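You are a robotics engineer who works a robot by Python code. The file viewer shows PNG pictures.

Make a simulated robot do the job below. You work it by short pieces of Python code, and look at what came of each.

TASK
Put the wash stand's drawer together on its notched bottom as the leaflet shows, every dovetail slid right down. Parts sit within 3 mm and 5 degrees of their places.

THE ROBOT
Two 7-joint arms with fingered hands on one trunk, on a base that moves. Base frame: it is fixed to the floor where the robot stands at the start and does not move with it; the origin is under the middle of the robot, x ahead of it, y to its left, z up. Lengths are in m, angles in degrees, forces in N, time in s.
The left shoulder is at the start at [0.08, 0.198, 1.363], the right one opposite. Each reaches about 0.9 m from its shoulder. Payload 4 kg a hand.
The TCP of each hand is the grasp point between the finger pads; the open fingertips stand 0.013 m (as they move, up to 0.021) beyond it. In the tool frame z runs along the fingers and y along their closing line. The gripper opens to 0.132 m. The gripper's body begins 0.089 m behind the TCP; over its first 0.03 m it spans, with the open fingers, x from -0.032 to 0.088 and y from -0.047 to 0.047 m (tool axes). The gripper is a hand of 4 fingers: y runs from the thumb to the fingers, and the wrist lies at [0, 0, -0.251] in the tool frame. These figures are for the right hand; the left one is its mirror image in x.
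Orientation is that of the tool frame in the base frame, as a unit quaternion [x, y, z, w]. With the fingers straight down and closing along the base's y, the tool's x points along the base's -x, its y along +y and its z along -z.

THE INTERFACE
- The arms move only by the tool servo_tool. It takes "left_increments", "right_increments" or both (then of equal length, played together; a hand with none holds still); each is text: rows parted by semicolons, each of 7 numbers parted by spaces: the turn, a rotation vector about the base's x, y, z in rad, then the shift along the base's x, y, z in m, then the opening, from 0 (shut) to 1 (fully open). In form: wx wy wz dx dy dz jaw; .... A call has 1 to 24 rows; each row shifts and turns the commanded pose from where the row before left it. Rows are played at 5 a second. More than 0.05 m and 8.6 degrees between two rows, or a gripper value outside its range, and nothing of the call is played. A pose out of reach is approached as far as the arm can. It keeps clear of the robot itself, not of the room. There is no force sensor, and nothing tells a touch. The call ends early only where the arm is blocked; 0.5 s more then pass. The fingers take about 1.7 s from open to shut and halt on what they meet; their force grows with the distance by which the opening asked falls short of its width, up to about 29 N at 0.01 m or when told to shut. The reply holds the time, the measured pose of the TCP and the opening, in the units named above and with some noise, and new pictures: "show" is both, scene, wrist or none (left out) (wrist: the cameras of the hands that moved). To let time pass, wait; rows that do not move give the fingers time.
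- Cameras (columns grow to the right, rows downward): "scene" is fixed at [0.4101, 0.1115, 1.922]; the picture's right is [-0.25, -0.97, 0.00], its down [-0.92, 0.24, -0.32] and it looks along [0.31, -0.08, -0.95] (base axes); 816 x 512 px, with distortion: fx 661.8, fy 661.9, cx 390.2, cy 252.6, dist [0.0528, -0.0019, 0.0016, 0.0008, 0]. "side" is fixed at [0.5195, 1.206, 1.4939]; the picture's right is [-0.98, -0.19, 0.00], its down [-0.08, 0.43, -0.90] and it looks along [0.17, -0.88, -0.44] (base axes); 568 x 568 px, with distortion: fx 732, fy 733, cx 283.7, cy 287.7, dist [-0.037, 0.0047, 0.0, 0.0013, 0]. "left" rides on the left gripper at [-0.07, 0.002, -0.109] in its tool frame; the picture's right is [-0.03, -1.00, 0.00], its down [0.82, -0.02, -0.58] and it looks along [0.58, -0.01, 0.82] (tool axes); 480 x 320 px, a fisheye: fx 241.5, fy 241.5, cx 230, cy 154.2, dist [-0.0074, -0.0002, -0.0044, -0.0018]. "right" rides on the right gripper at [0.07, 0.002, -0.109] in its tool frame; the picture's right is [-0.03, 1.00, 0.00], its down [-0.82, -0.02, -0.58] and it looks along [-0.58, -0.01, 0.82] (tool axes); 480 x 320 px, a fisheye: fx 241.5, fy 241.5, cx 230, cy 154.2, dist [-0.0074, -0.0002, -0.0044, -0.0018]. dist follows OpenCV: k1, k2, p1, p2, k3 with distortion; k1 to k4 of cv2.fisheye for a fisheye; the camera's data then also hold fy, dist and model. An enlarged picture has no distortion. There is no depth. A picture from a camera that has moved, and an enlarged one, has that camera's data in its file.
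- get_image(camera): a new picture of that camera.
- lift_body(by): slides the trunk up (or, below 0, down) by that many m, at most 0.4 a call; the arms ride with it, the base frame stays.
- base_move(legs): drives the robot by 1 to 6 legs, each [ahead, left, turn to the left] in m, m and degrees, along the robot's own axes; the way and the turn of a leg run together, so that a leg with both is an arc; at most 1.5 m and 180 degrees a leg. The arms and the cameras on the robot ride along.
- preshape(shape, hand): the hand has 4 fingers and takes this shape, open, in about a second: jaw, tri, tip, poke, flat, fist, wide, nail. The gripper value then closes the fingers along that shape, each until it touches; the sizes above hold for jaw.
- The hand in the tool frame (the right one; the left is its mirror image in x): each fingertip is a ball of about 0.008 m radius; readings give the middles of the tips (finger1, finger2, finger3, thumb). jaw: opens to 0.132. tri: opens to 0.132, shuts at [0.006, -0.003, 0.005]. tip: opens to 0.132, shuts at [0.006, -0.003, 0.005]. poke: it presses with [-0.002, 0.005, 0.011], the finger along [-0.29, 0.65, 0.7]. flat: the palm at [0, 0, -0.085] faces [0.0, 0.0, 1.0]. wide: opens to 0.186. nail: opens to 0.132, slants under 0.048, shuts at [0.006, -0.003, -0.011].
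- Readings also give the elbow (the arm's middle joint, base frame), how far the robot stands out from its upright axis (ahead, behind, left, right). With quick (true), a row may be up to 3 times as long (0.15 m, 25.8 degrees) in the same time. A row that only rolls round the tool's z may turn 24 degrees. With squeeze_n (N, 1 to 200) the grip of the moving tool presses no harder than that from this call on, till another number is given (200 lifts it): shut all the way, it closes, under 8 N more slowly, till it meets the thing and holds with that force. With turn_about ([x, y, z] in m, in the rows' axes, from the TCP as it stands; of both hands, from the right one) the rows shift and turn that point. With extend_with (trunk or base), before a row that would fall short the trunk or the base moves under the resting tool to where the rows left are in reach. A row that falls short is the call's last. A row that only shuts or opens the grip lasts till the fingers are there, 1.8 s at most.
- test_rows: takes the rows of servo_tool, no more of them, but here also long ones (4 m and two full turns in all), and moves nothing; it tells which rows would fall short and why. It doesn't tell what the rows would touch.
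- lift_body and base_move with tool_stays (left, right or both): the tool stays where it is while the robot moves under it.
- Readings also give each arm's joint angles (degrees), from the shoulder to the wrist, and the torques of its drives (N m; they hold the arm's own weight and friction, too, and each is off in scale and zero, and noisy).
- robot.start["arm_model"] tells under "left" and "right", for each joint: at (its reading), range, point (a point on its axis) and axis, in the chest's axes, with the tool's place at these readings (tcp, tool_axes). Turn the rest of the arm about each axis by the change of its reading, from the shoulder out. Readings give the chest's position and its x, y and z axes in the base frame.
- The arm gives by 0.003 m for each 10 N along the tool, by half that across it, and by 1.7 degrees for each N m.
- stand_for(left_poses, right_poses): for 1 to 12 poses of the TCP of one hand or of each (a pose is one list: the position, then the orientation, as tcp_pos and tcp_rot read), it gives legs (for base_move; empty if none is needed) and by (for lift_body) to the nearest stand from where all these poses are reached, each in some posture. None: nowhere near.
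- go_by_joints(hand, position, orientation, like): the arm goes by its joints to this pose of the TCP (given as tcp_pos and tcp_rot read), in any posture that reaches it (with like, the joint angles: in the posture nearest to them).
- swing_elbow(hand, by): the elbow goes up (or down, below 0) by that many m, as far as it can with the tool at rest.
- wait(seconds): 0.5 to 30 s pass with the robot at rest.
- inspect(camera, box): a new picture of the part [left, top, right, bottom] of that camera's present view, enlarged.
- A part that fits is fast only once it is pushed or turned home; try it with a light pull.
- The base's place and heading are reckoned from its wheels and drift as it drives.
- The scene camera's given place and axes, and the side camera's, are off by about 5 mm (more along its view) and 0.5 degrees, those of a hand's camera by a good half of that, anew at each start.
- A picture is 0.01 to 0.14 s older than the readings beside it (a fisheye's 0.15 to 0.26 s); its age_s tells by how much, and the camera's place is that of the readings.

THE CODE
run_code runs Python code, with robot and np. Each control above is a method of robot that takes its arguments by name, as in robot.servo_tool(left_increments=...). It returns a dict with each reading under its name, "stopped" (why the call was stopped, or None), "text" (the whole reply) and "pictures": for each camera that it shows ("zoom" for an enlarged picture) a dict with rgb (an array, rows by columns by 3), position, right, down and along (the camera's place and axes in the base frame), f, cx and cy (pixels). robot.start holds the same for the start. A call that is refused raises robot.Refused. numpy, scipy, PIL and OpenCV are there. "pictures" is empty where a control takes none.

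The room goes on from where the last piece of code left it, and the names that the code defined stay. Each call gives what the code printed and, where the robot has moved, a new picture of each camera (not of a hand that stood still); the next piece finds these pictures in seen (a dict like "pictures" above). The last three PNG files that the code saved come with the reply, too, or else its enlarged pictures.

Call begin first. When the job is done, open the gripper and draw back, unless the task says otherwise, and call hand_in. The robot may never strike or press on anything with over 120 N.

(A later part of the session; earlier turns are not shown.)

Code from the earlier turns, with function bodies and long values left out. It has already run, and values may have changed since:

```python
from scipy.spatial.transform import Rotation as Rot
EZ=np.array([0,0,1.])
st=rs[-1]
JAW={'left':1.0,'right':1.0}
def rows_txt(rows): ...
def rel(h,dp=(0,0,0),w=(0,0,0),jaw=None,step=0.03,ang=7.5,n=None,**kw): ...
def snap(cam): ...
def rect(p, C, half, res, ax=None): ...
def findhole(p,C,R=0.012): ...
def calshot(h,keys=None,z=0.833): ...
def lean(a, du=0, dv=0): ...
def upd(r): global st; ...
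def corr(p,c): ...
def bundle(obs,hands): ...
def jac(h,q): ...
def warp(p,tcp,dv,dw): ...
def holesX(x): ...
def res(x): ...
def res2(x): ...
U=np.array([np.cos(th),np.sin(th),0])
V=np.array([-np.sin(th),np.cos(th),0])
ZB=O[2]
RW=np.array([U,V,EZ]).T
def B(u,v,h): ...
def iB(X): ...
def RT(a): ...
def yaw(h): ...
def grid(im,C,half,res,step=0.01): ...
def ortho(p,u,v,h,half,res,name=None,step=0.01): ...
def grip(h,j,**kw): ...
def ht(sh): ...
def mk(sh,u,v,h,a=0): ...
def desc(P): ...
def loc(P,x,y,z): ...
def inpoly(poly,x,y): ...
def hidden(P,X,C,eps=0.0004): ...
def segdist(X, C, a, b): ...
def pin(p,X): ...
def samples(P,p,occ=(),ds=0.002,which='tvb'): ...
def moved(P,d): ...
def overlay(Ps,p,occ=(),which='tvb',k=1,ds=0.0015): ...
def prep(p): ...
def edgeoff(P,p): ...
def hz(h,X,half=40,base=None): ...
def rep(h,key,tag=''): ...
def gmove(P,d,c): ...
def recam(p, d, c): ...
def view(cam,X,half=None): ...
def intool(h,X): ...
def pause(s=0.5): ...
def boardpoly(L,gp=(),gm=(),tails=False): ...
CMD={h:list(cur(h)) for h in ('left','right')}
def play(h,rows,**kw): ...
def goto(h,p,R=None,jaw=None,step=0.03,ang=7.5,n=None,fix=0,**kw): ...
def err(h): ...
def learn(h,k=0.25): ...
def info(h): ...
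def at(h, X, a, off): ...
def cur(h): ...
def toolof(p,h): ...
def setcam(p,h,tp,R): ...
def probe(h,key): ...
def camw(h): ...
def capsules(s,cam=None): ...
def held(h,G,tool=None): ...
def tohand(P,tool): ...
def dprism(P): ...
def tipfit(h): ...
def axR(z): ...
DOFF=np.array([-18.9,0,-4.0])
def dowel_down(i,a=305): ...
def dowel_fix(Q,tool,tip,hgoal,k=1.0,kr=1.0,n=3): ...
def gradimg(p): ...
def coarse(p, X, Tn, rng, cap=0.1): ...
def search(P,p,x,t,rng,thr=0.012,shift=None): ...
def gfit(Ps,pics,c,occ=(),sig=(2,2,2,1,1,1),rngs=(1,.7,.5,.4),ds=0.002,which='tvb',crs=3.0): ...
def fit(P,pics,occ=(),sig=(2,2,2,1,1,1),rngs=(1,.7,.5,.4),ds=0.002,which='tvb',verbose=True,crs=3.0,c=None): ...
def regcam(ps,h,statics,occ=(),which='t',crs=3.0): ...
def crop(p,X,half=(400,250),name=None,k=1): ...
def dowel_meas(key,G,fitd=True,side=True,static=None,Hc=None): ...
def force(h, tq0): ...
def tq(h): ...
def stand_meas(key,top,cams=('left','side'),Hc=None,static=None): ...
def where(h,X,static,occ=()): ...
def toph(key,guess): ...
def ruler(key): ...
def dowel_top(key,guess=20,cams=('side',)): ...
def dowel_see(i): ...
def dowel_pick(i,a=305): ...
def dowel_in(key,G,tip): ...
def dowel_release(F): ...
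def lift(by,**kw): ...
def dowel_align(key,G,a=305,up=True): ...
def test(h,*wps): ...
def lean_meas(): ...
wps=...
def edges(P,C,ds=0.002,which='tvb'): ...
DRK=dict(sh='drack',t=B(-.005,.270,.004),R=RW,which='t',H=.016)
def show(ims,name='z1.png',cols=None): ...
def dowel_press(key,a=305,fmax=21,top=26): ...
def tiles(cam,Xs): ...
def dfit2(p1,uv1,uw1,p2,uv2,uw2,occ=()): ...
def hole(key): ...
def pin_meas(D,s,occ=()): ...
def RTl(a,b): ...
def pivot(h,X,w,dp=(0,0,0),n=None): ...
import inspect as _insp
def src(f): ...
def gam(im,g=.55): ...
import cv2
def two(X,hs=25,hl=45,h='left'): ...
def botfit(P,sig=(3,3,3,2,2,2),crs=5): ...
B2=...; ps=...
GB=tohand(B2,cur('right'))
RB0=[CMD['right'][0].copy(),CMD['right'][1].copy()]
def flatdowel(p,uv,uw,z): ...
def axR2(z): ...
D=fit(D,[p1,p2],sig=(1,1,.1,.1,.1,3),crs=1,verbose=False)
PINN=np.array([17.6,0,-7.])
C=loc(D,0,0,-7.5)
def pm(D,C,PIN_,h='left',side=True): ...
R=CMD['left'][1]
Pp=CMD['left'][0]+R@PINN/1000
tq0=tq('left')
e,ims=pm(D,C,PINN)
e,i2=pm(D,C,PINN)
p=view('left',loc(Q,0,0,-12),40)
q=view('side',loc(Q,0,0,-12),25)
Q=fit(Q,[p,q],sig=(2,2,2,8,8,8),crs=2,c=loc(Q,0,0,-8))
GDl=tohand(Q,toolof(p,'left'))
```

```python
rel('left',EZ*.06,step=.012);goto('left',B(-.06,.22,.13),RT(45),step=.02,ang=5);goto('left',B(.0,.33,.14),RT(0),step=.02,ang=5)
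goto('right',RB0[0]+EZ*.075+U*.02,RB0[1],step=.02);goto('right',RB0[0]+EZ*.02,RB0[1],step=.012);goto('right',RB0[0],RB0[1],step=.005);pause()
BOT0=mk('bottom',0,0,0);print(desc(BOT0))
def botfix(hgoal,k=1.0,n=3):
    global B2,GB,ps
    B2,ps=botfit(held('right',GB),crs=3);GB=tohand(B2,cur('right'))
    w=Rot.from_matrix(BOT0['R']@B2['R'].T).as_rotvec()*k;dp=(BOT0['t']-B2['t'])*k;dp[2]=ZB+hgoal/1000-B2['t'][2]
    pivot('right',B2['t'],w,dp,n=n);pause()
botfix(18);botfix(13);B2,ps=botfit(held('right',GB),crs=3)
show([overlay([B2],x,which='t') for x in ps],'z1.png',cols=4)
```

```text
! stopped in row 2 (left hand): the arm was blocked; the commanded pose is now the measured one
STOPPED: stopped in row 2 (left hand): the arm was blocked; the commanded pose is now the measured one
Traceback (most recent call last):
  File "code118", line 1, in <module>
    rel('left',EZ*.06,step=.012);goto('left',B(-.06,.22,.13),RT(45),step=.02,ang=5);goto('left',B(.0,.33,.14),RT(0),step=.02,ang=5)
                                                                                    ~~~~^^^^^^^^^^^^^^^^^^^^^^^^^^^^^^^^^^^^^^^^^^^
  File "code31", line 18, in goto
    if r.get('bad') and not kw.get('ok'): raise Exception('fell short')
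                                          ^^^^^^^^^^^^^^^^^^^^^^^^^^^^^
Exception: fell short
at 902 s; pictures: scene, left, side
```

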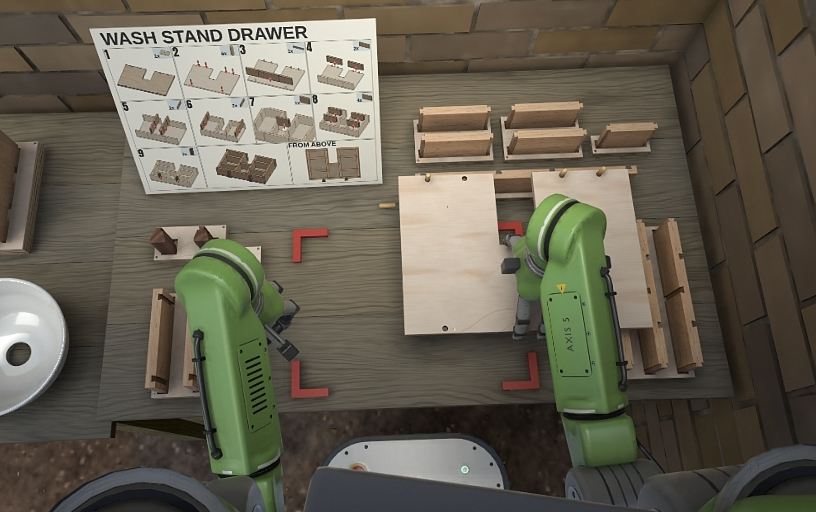

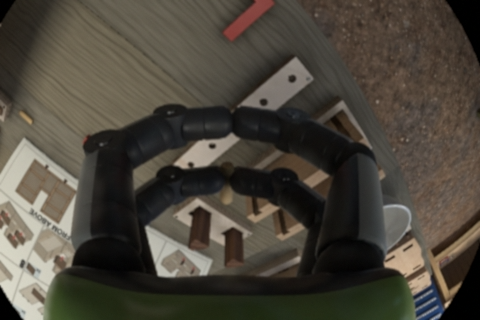

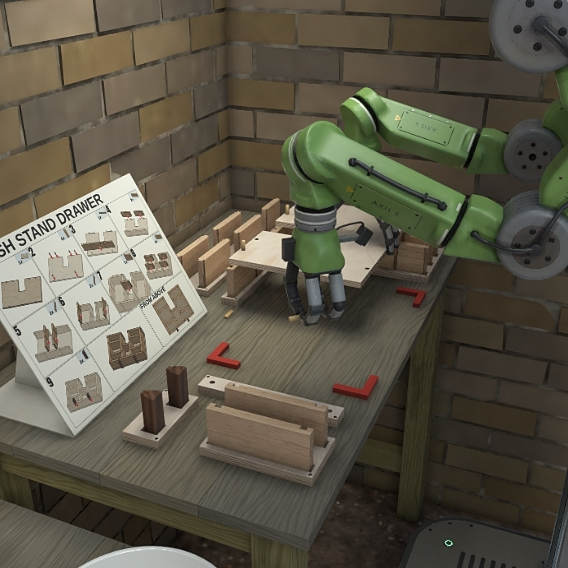

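```python
print(st['text']);info('left');print(iB(np.array(st['left_elbow'])));pause();print(st['left_joint torques'],st['left_joint angles'])
```

```text
t: 901.4
left_tcp_pos: [0.658, 0.2388, 0.9623]
left_tcp_rot: [0.963, 0.27, 0.0, -0.001]
left_width: 0.0011
left_shape: nail
left_fingertips: [[-0.0172, 0.0045, -0.0111], [0.0181, 0.0104, -0.0112], [0.0181, -0.0094, -0.0115], [-0.0188, -0.0065, -0.0123]]
left_joint angles: [6.6, -44.8, 63.2, 93.8, 120.8, 146.9, 68.1]
left_joint torques: [0.27, 3.69, 13.98, 5.86, 0.22, -0.1, 0.01]
left_elbow: [0.3634, 0.2677, 1.1313]
right_tcp_pos: [0.628, -0.1571, 0.9318]
right_tcp_rot: [-0.627, 0.779, -0.007, 0.005]
right_width: 0.127
right_shape: wide
right_fingertips: [[0.0176, 0.0731, 0.0053], [-0.0184, 0.0733, 0.0048], [-0.0177, -0.0741, 0.0055], [0.0182, -0.0739, 0.0045]]
right_joint angles: [-5.6, -37.7, 68.5, 73.9, 132.4, 130.6, -42.0]
right_joint torques: [-0.22, 8.08, 13.51, 9.9, -0.08, -0.35, -0.01]
right_elbow: [0.3192, -0.1204, 1.1388]
left joints allow a turn about the tool's z of: [10.0, -110.0]
trunk travel left (down, up): [-0.808, 0.032]
robot x, y, heading: [0.2728, 0.0929, -12.3]
stands out: [0.486, 0.275, 0.292, 0.275]
chest position: [0.2725, 0.093, 1.3974]
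chest axes: [[0.9762, -0.217, -0.0014], [0.217, 0.9762, 0.0003], [0.0013, -0.0006, 1.0]]
stopped in row 2 (left hand): the arm was blocked; the commanded pose is now the measured one
left uvh [-58.9 221.4 130.6] yaw 43.88 lean -0.05 0.10 err [0. 0. 0.] [0. 0. 0.] w 0.0011 q [6.6, -44.8, 63.2, 93.8, 120.8, 146.9, 68.1] chest 1.3974
[-0.3524  0.1871  0.3006]
[-0.2, 2.79, 14.05, 6.11, 0.16, -0.06, -0.02] [6.6, -44.7, 63.2, 93.8, 120.9, 146.8, 68.1]
at 902 s; pictures: scene, side
```

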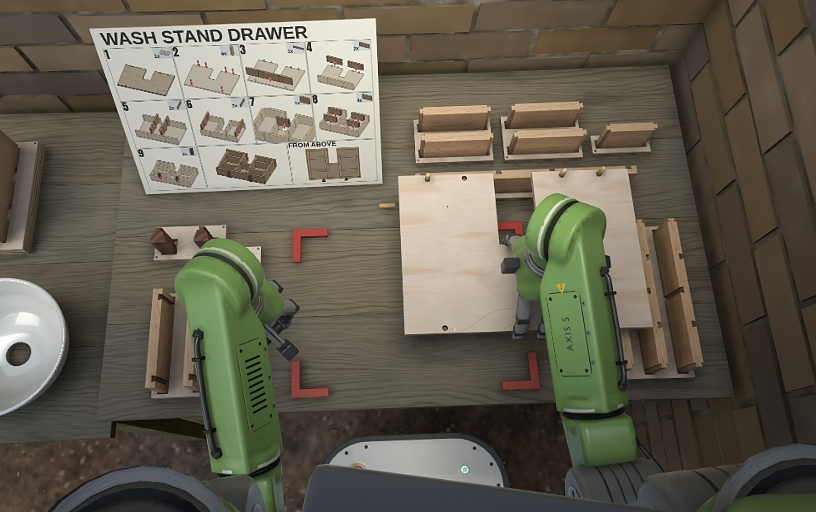

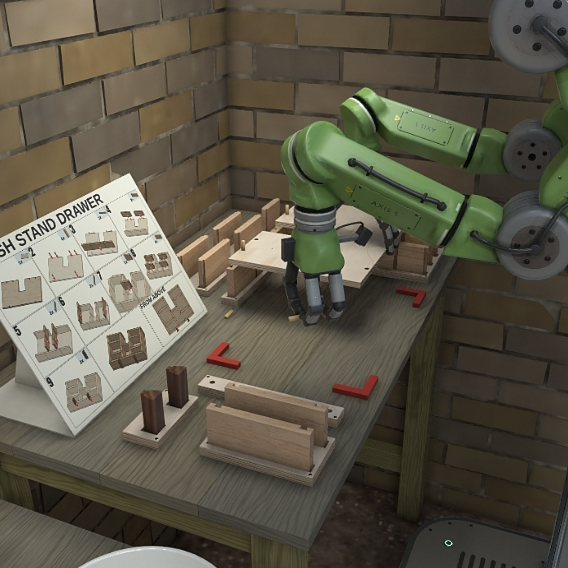

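```python
lift(.025,tool_stays='both');info('left');info('right')
goto('left',B(.02,.225,.13),RT(44),step=.012);info('left');print(st['left_joint torques'])
goto('left',B(.04,.33,.14),RT(0),step=.015,ang=5);info('left')
```

```text
! right hand out of reach, approached as far as the arm can: row 1
trunk 1.4014
left uvh [-59.4 223.7 129.1] yaw 43.99 lean -0.10 -0.05 err [-0.3  1.4 -0.9] [-0.09  0.03  0.07] w 0.0011 q [6.6, -47.2, 66.6, 90.7, 124.3, 142.4, 71.6] chest 1.4014
right uvh [  -1.6 -170.4  101.1] yaw 270.21 lean 0.91 -0.14 err [-0.4 -0.5  0.4] [-0.08  0.13  0.12] w 0.127 q [-5.6, -37.9, 69.0, 72.8, 133.3, 129.3, -41.2] chest 1.4014
left uvh [ 20.  224.9 129. ] yaw 43.99 lean -0.20 -0.11 err [-0.  -0.1 -1. ] [-0.11  0.2  -0.01] w 0.0011 q [5.4, -28.9, 64.5, 74.9, 123.5, 143.4, 71.9] chest 1.4011
[0.21, 6.13, 16.05, 6.2, 0.23, -0.1, 0.03]
left uvh [ 39.6 330.5 138.8] yaw 0.27 lean -0.20 -0.25 err [-0.4  0.5 -1.2] [-0.25  0.2   0.27] w 0.0011 q [21.0, -22.8, 72.3, 58.0, 127.9, 137.6, 17.2] chest 1.4011
at 909 s; pictures: scene, left, side
```

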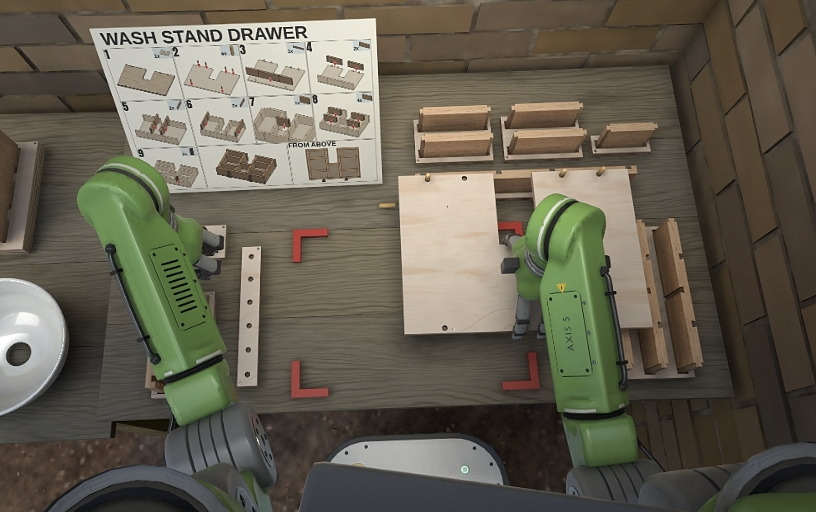

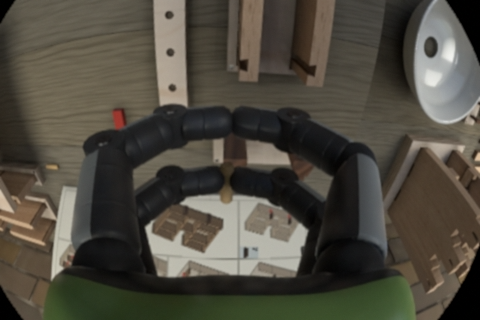

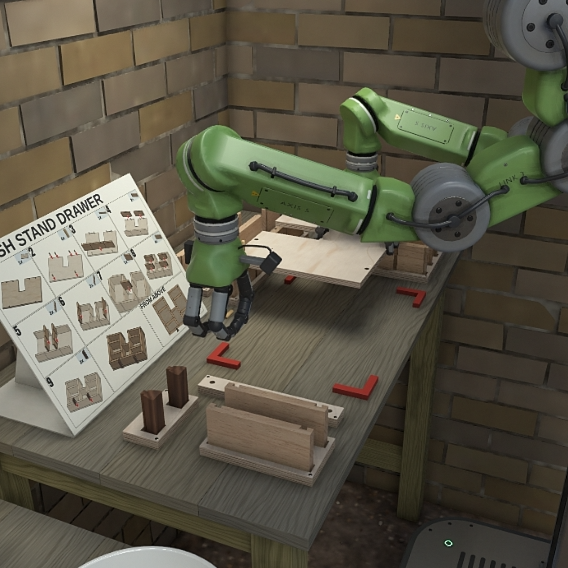

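```python
BOT0=mk('bottom',0,0,0);print(desc(BOT0))
def botfix(hgoal,k=1.0,n=3):
    global B2,GB,ps
    B2,ps=botfit(held('right',GB),crs=3);GB=tohand(B2,cur('right'))
    w=Rot.from_matrix(BOT0['R']@B2['R'].T).as_rotvec()*k;dp=(BOT0['t']-B2['t'])*k;dp[2]=ZB+hgoal/1000-B2['t'][2]
    pivot('right',B2['t'],w,dp,n=n);pause()
W=[(RB0[0]+EZ*.075+U*.055-V*.01,RB0[1]),(RB0[0]+EZ*.03+U*.02,RB0[1]),(RB0[0],RB0[1])]
if test('right',*W):
    goto('right',*W[0],step=.015);goto('right',*W[1],step=.012);goto('right',*W[2],step=.006);pause();info('right')
    botfix(18);botfix(13);B2,ps=botfit(held('right',GB),crs=3)
    show([overlay([B2],x,which='t') for x in ps],'z1.png',cols=4)
```

```text
top uvh [0. 0. 0.] yaw 0.00 zlean(u,v) 0.00 0.00
test right [-61.   0.  25.] every row is in reach
right uvh [-59.9  -0.3  25.7] yaw 270.21 lean 0.93 -0.30 err [ 0.9 -0.7  0.3] [-0.3  0.2  0.2] w 0.127 q [-37.9, -27.5, 49.9, 73.6, 139.9, 117.1, -1.7] chest 1.4017
bottom top uvh [ 2.02  0.47 24.43] yaw -0.08 zlean(u,v) -0.27 -0.13 | sd [0.02 0.03 0.03] [0.01 0.02 0.01] | in ['185/204', '171/199', '27/27', '173/187', '146/153', '98/98', '225/268']
bottom top uvh [ 0.05  0.63 18.58] yaw -0.08 zlean(u,v) -0.01 -0.04 | sd [0.02 0.03 0.03] [0.01 0.02 0.01] | in ['189/204', '172/200', '25/28', '174/187', '147/153', '117/118', '230/271']
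bottom top uvh [-1.21  0.33 12.92] yaw -0.07 zlean(u,v) -0.00 -0.04 | sd [0.02 0.03 0.03] [0.01 0.02 0.01] | in ['179/204', '169/199', '22/28', '173/186', '152/155', '141/143', '234/270']
at 918 s; pictures: scene, right, side, z1.png
```

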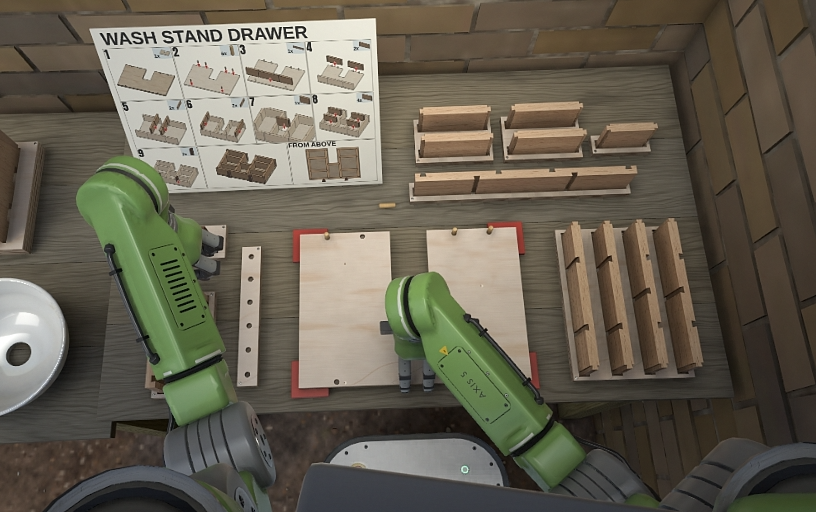

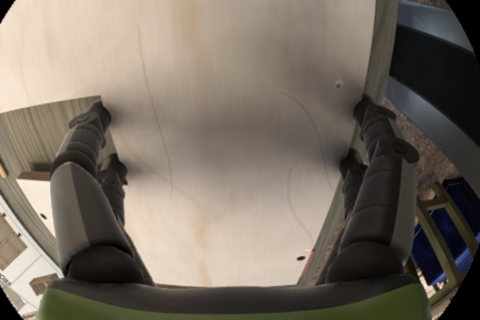

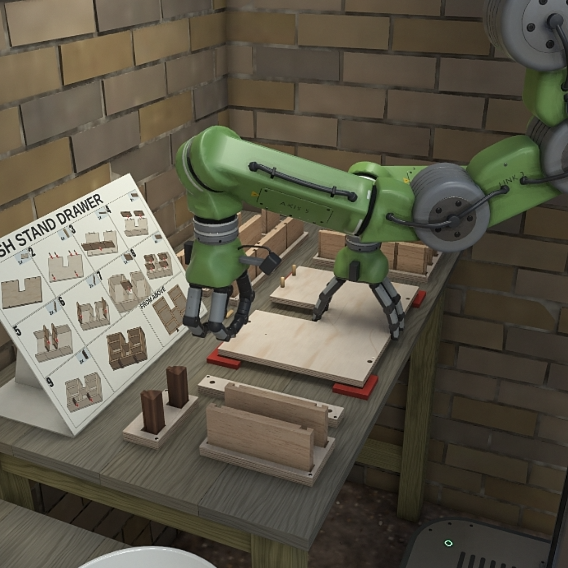

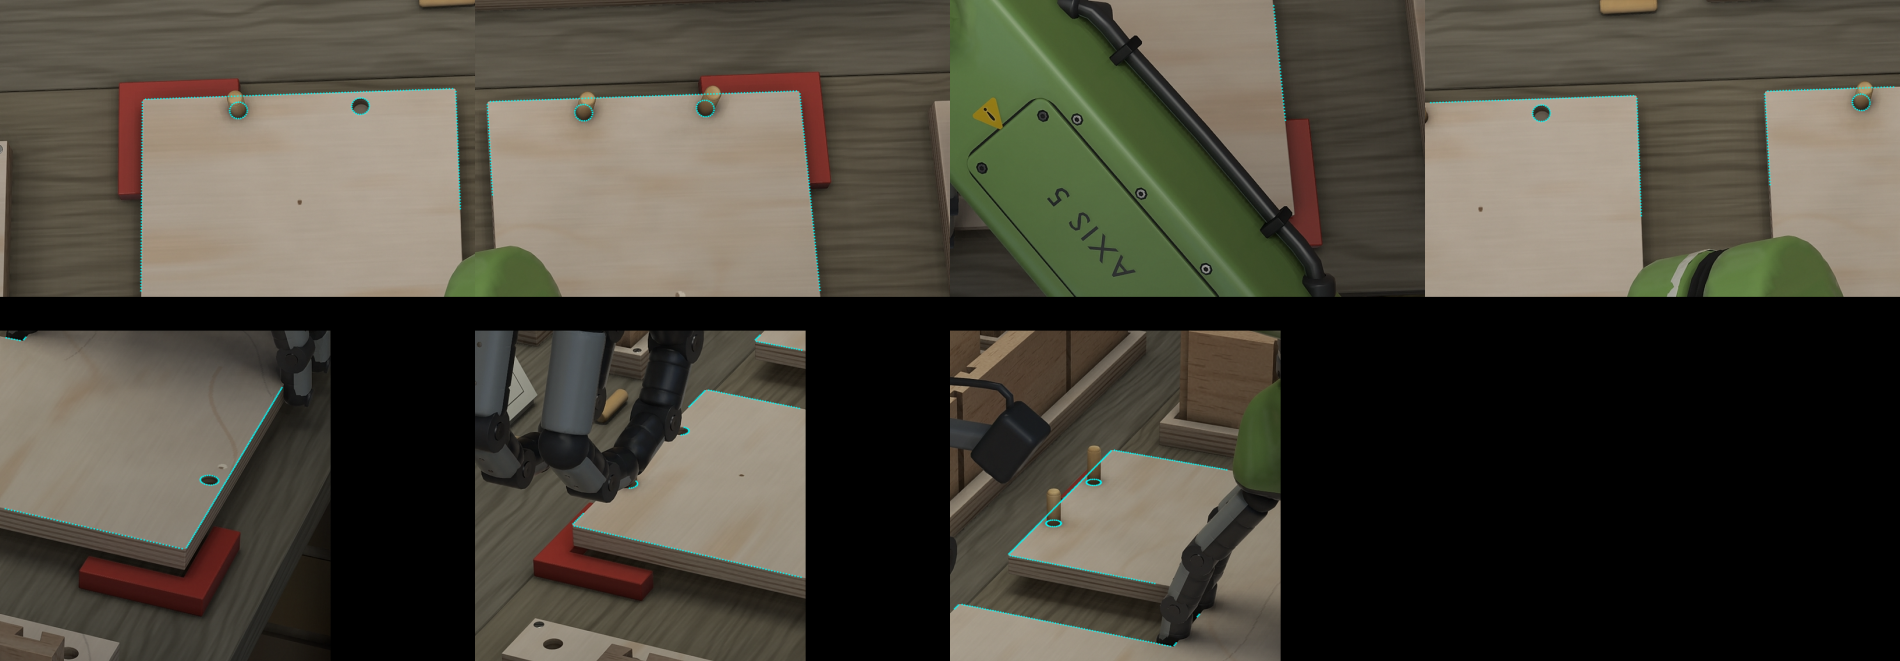

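```python
tq0=tq('right')
for hg in (11.5,10.5,8,5):
    botfix(hg,k=.7,n=2);print(np.round(force('right',tq0),1))
B2,ps=botfit(held('right',GB),crs=3)
show([overlay([B2],x,which='t') for x in ps[4:]],'z1.png',cols=3)
```

```text
bottom top uvh [-1.21  0.33 12.92] yaw -0.07 zlean(u,v) -0.00 -0.04 | sd [0.02 0.03 0.03] [0.01 0.02 0.01] | in ['179/204', '169/199', '22/28', '173/186', '153/155', '141/143', '234/270']
[ 0.4  0.2 -0.4]
bottom top uvh [-0.51 -0.75 11.18] yaw -0.08 zlean(u,v) 0.01 -0.04 | sd [0.02 0.03 0.03] [0.01 0.02 0.01] | in ['191/206', '175/200', '27/27', '174/186', '145/150', '141/143', '227/269']
[ 0.   0.1 -0. ]
bottom top uvh [ 0.73 -0.04 10.44] yaw -0.08 zlean(u,v) 0.01 -0.04 | sd [0.02 0.03 0.03] [0.01 0.02 0.01] | in ['187/202', '171/198', '27/27', '176/190', '150/156', '133/137', '233/278']
[0.3 0.1 0.3]
bottom top uvh [0.62 0.26 8.53] yaw -0.11 zlean(u,v) -0.13 -0.47 | sd [0.02 0.03 0.03] [0.01 0.02 0.01] | in ['187/205', '172/199', '26/26', '176/189', '143/151', '137/140', '237/274']
[0.5 1.8 0.3]
bottom top uvh [ 0.16 -0.04  3.9 ] yaw 0.18 zlean(u,v) 0.31 0.89 | sd [0.02 0.03 0.03] [0.01 0.01 0.01] | in ['184/204', '172/201', '29/29', '177/191', '147/147', '167/176', '229/269']
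at 924 s; pictures: scene, right, side, z1.png
```

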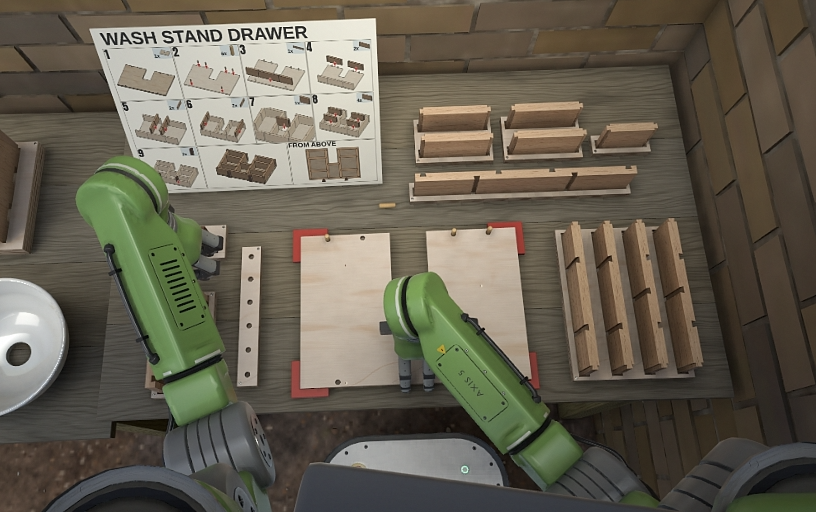

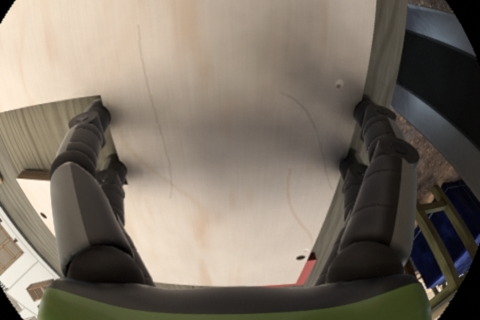

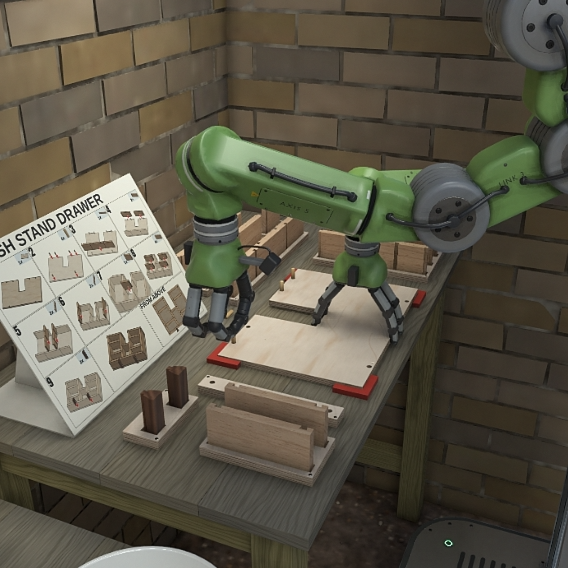

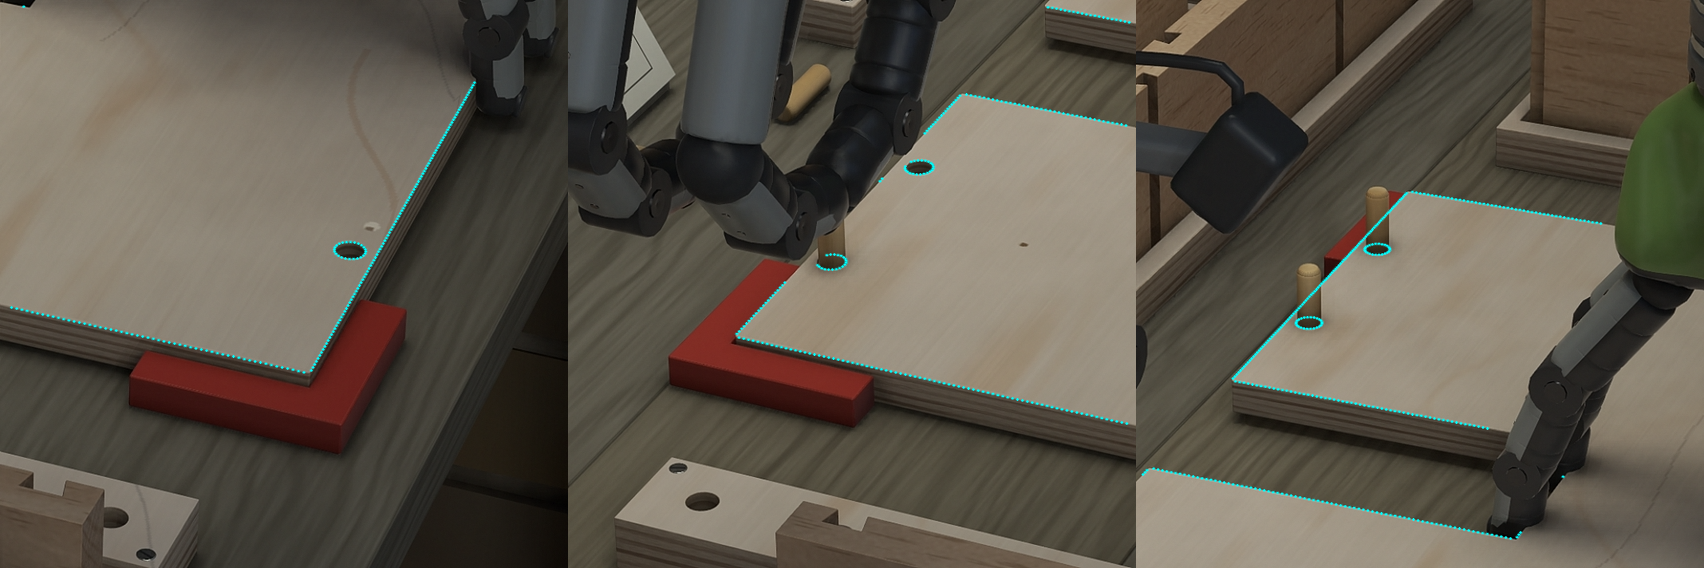

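```python
botfix(1.5,k=.6,n=3);print(np.round(force('right',tq0),1));botfix(-.5,k=.4,n=2);print(np.round(force('right',tq0),1))
B2,ps=botfit(held('right',GB),crs=3)
if iB(B2['t'])[2]<.0015:
    JAW['right']=.66;grip('right',.70);rel('right',jaw=.82,n=4);pause();print(st['right_fingertips']);rel('right',EZ*.04,step=.008)
    W=[(B(-.03,-.1,.12),RT(270)),(B(.04,-.28,.17),RT(220)),(B(.10,-.39,.18),RT(180))]
    for w in W: goto('right',*w)
    upd(robot.preshape(shape='jaw',hand='right'));JAW['right']=1;grip('right',.25)
    BOT,ps=botfit(BOT0,crs=2)
    show([overlay([BOT],x,which='t') for x in ps[4:]],'z1.png',cols=3)
```

```text
bottom top uvh [ 0.16 -0.03  3.9 ] yaw 0.18 zlean(u,v) 0.31 0.89 | sd [0.02 0.03 0.03] [0.01 0.01 0.01] | in ['184/204', '172/201', '29/29', '177/191', '147/147', '167/176', '233/269']
[0.9 1.7 1.1]
bottom top uvh [-0.47 -0.46  1.75] yaw 0.02 zlean(u,v) 0.02 0.53 | sd [0.02 0.03 0.03] [0.01 0.02 0.01] | in ['170/204', '173/200', '28/29', '182/196', '147/148', '177/192', '233/273']
[1.6 1.6 1.9]
bottom top uvh [-0.52 -0.57  0.67] yaw 0.00 zlean(u,v) 0.04 0.15 | sd [0.02 0.03 0.03] [0.01 0.02 0.01] | in ['183/204', '165/199', '27/28', '180/194', '146/150', '178/196', '242/278']
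[[0.0177, 0.0843, -0.0005], [-0.0182, 0.0843, -0.0011], [-0.0185, -0.0843, -0.0014], [0.019, -0.0847, -0.0017]]
bottom top uvh [-0.03 -0.53 -0.08] yaw 0.01 zlean(u,v) -0.04 -0.00 | sd [0.02 0.02 0.03] [0.01 0.01 0.01] | in ['200/227', '195/225', '144/152', '227/243', '174/179', '159/167', '268/331']
at 940 s; pictures: scene, right, side, z1.png
```

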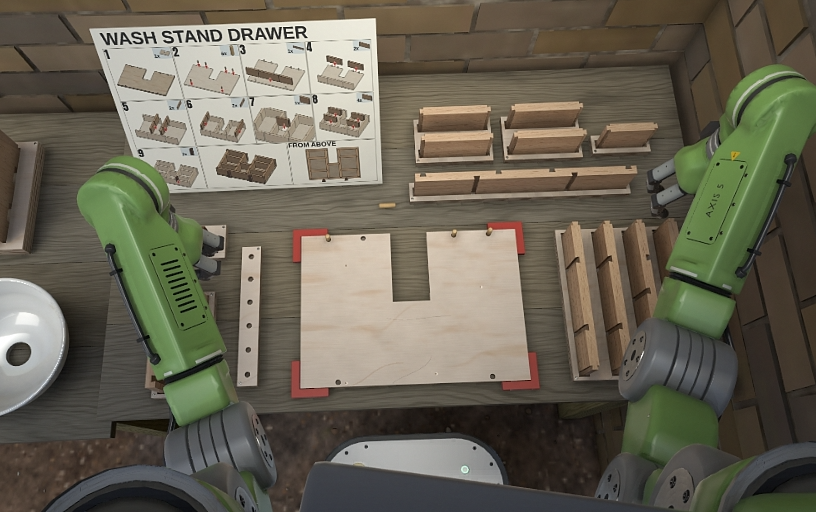

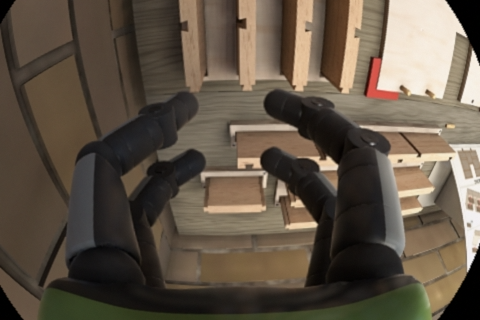

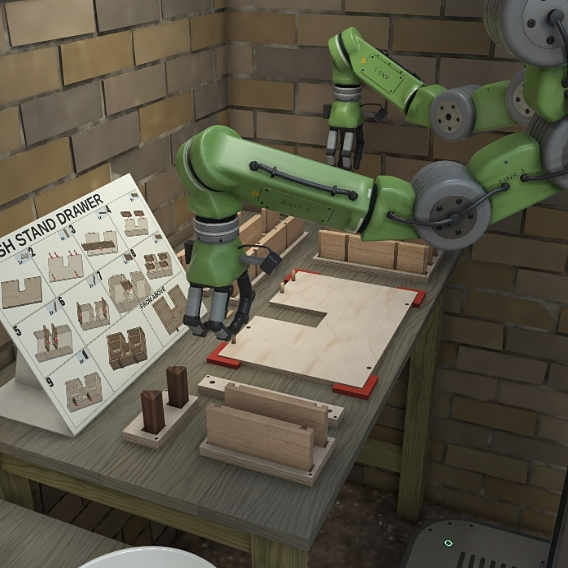

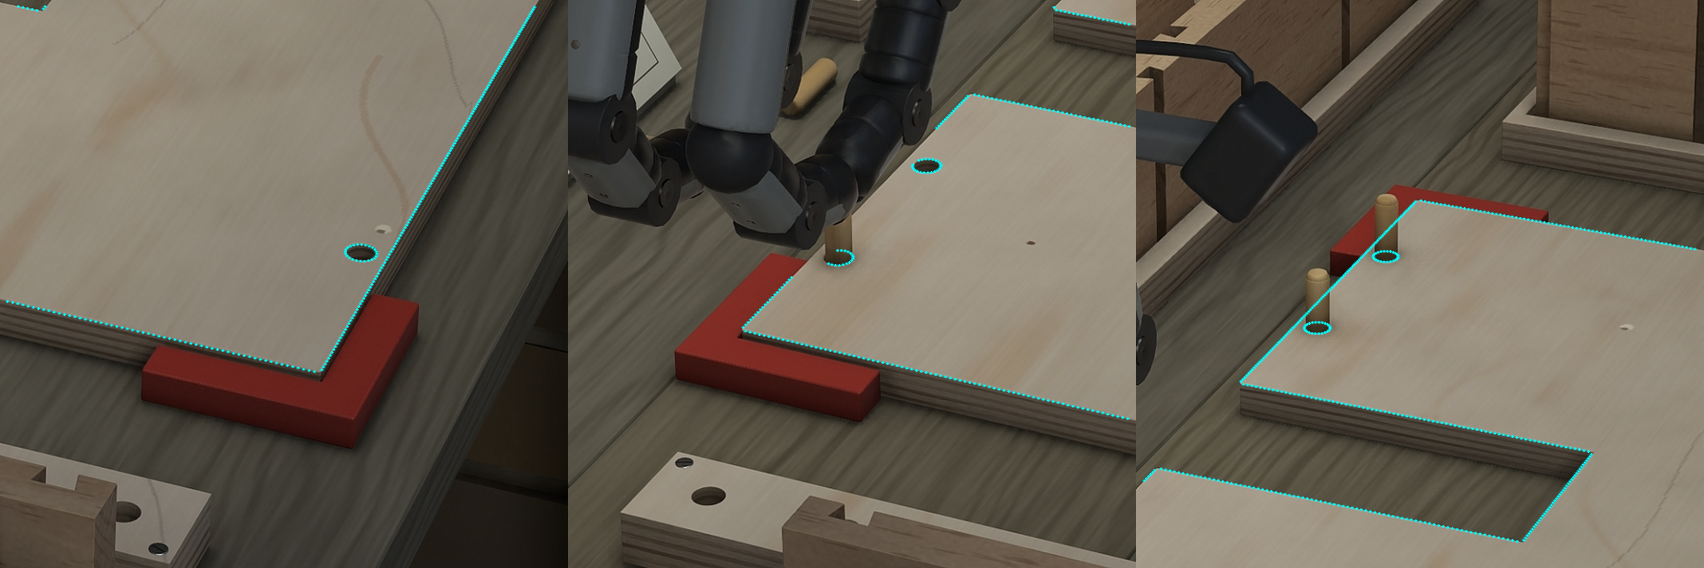

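```python
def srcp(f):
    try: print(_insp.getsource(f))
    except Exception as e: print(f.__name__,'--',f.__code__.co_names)
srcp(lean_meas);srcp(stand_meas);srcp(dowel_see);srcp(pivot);print(DOFF)
for p_,R_ in wps: print(np.round(iB(p_)*1000),np.round(R_.T@RW,2).tolist())
info('left')
```

```text
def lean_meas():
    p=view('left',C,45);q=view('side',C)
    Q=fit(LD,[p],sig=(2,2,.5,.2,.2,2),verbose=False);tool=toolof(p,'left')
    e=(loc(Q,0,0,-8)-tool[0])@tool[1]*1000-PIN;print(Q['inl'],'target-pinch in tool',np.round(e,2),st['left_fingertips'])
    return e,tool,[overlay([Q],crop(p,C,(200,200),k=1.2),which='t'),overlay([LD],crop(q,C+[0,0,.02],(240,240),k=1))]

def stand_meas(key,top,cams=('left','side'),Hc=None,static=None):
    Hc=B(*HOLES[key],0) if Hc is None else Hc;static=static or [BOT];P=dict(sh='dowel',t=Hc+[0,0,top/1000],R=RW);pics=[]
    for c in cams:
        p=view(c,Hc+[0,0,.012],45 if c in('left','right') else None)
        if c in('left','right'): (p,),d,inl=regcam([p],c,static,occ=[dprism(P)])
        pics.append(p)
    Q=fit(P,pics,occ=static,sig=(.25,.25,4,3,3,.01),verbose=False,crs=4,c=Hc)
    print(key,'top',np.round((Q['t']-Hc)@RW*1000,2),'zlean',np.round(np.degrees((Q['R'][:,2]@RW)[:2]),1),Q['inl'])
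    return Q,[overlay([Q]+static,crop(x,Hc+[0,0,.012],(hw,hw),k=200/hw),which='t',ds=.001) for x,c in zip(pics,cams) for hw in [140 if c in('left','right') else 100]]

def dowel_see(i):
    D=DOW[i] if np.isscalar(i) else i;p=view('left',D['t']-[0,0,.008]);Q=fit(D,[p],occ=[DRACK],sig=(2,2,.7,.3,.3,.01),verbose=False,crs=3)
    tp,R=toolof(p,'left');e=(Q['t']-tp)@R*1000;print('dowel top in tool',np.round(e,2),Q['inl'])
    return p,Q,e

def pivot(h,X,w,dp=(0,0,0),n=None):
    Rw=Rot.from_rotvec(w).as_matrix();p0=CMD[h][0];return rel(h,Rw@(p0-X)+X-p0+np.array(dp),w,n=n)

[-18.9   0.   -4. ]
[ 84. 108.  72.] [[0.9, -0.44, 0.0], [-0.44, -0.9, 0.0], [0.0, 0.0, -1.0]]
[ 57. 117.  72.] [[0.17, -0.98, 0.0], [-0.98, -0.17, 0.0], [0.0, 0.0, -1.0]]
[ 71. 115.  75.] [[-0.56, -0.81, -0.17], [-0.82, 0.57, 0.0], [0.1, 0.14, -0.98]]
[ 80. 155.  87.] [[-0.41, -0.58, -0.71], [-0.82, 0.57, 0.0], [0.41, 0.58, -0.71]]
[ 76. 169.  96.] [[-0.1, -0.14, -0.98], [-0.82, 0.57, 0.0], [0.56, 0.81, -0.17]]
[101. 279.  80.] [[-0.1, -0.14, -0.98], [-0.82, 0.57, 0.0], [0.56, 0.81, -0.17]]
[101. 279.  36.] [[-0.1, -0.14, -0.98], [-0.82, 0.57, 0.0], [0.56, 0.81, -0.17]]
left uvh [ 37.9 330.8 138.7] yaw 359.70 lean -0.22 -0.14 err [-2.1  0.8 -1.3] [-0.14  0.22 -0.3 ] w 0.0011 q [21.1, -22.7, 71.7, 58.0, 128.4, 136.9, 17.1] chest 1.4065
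at 940 s; pictures: none, as the robot has not moved
```

```python
def rackpath(i=0):
    Hr=B(.095-.04*i,.27,.004);R=RTl(235,-83);tip=GDl['t']*1000-GDl['R'][:,2]*30
    return Hr,[(B(.084,.14,.11),RT(334)),(B(.057,.117,.085),RT(280)),(B(.071,.115,.085),RTl(235,-10)),(B(.08,.155,.095),RTl(235,-45)),(B(.076,.169,.10),RTl(235,-80)),at('left',Hr+[0,0,.045],R,tip),at('left',Hr+[0,0,.012],R,tip)]
Hr,W=rackpath(0);W=[(B(.07,.25,.14),RT(0))]+W
if test('left',*W):
    for w in W[:-1]: goto('left',*w,step=.02,ang=6)
    goto('left',*W[-1],step=.008);pause();info('left')
    Q,tool,tip,ims=dowel_meas('rack',GDl,static=[DRK],Hc=Hr);show(ims,'z1.png',cols=2)
```

```text
test left [101. 278.  55.] every row is in reach
left uvh [100.7 278.9  53.7] yaw 232.47 lean 32.51 46.64 err [-0.7  0.5 -1.3] [0.11 0.32 0.08] w 0.001 q [-22.7, -13.1, 35.6, 37.5, 63.3, 90.7, 2.2] chest 1.4054
rack tip-hole [0.63 0.9  9.92] zlean [3.  7.4] inl ['50/58'] ['22/42', '65/80'] true-cmd [ 0.2  1.4 -1.8] intool [10.3  0.6 -5.5]
at 956 s; pictures: scene, left, side, z1.png
```

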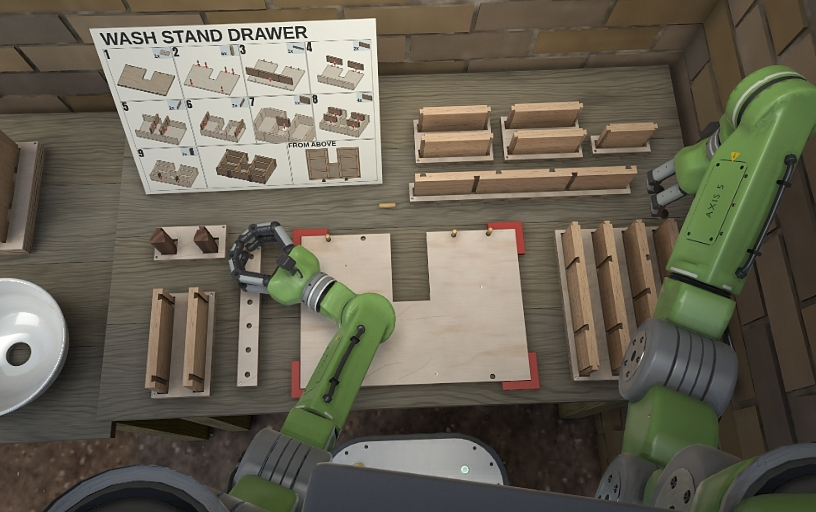

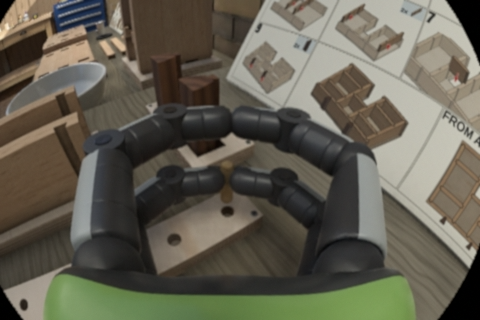

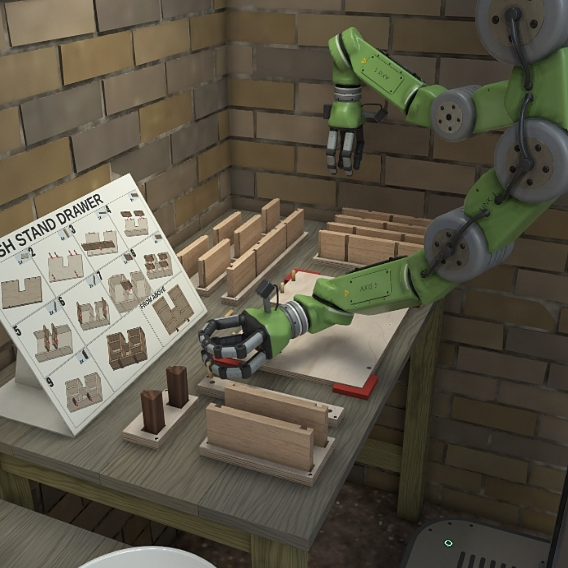

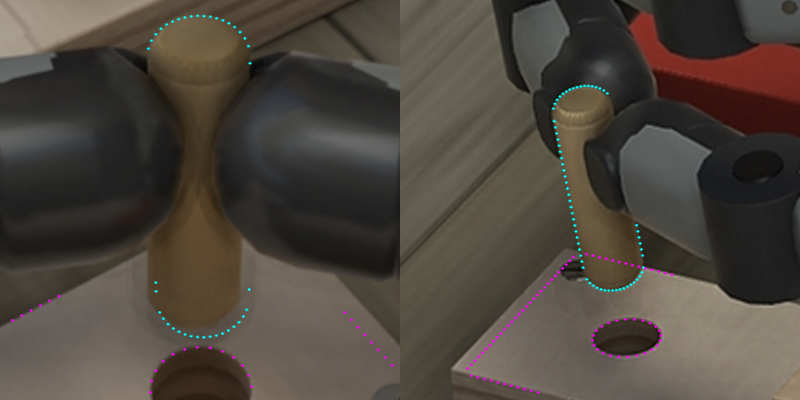

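```python
rel('left',RW@np.array([-.9,-1.7,-7.5])/1000,n=3);pause();Q,tool,tip,ims=dowel_meas('rack',GDl,static=[DRK],Hc=Hr)
p=view('left',Hr+[0,0,.005],25);q=view('side',Hr+[0,0,.005],14)
show(ims+[cv2.resize(gam(p['rgb']),(400,400)),cv2.resize(gam(q['rgb']),(400,400))],'z1.png',cols=4)
```

```text
rack tip-hole [-0.06 -1.07  2.26] zlean [3.8 5.7] inl ['30/32'] ['28/43', '51/79'] true-cmd [ 0.9  0.3 -1.9] intool [10.3  0.6 -5.5]
at 958 s; pictures: scene, left, side, z1.png
```

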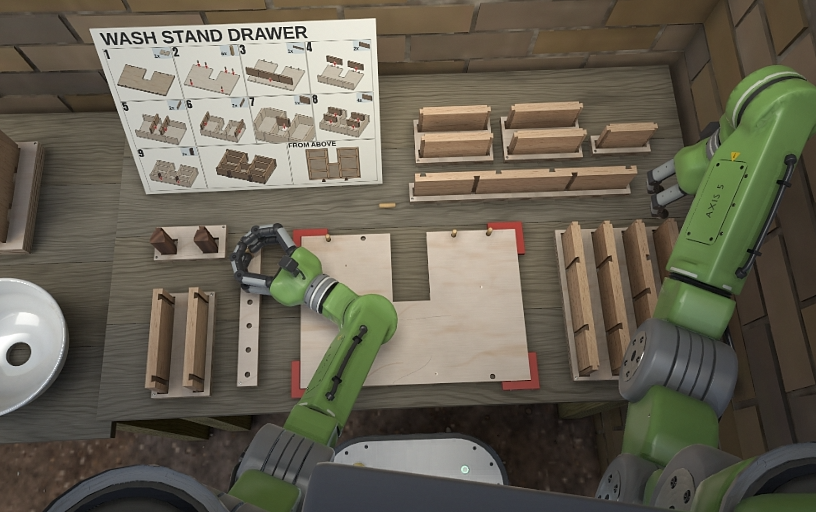

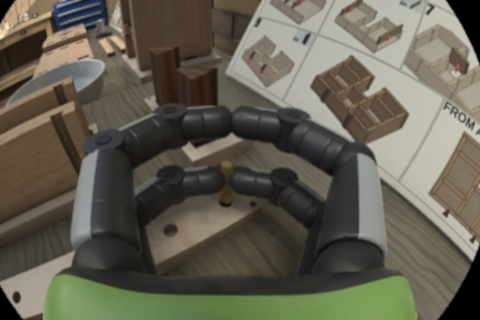

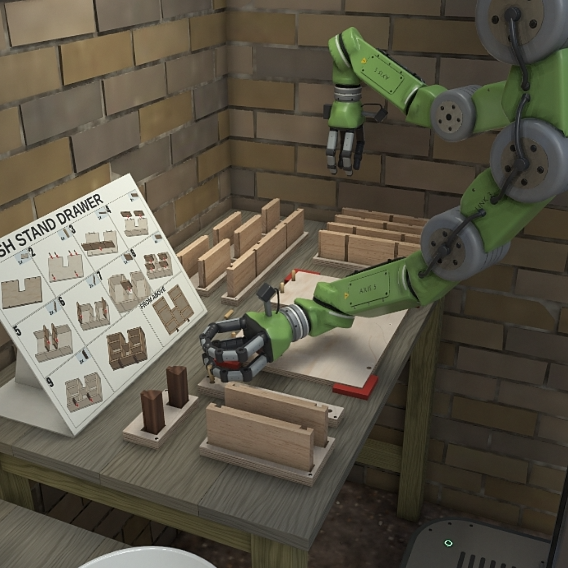

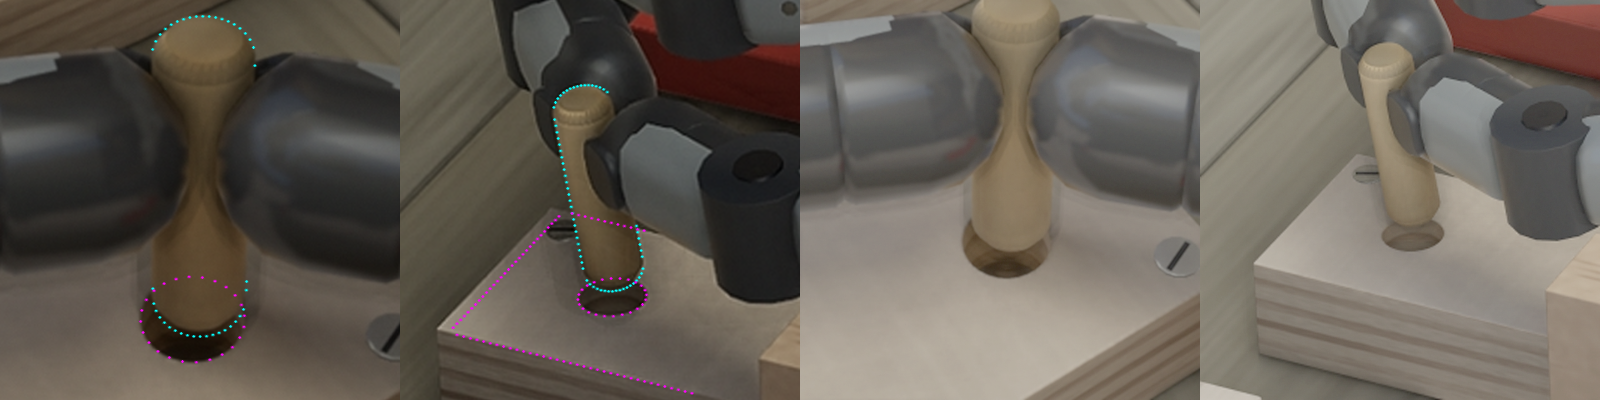

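```python
def rk2():
    p=view('left',Hr+[0,0,.005],25);q=view('side',Hr+[0,0,.008],14);return [cv2.resize(gam(p['rgb']),(400,400)),cv2.resize(gam(q['rgb']),(400,400))]
tq0=tq('left');ims=[]
for d in ([-.1,.4,-4.2],[-.25,-.4,-4]):
    rel('left',RW@np.array(d)/1000,n=3);pause();Q,tool,tip,i1=dowel_meas('rack',GDl,static=[DRK],Hc=Hr);print(np.round(force('left',tq0),1));ims+=rk2()
show(ims,'z1.png',cols=4)
```

```text
rack tip-hole [-0.17 -0.19 -2.39] zlean [3.6 6.1] inl ['18/18'] ['9/25', '47/61'] true-cmd [ 0.9  0.3 -1.2] intool [11.4  1.1 -4.9]
[-0.1 -0.   0.1]
rack tip-hole [-0.8  -0.62 -5.11] zlean [4.7 6.9] inl ['19/19'] ['11/22', '45/54'] true-cmd [ 0.9  0.8 -0.2] intool [11.2  0.9 -4.9]
[-0.5 -0.1  0.5]
at 960 s; pictures: scene, left, side, z1.png
```

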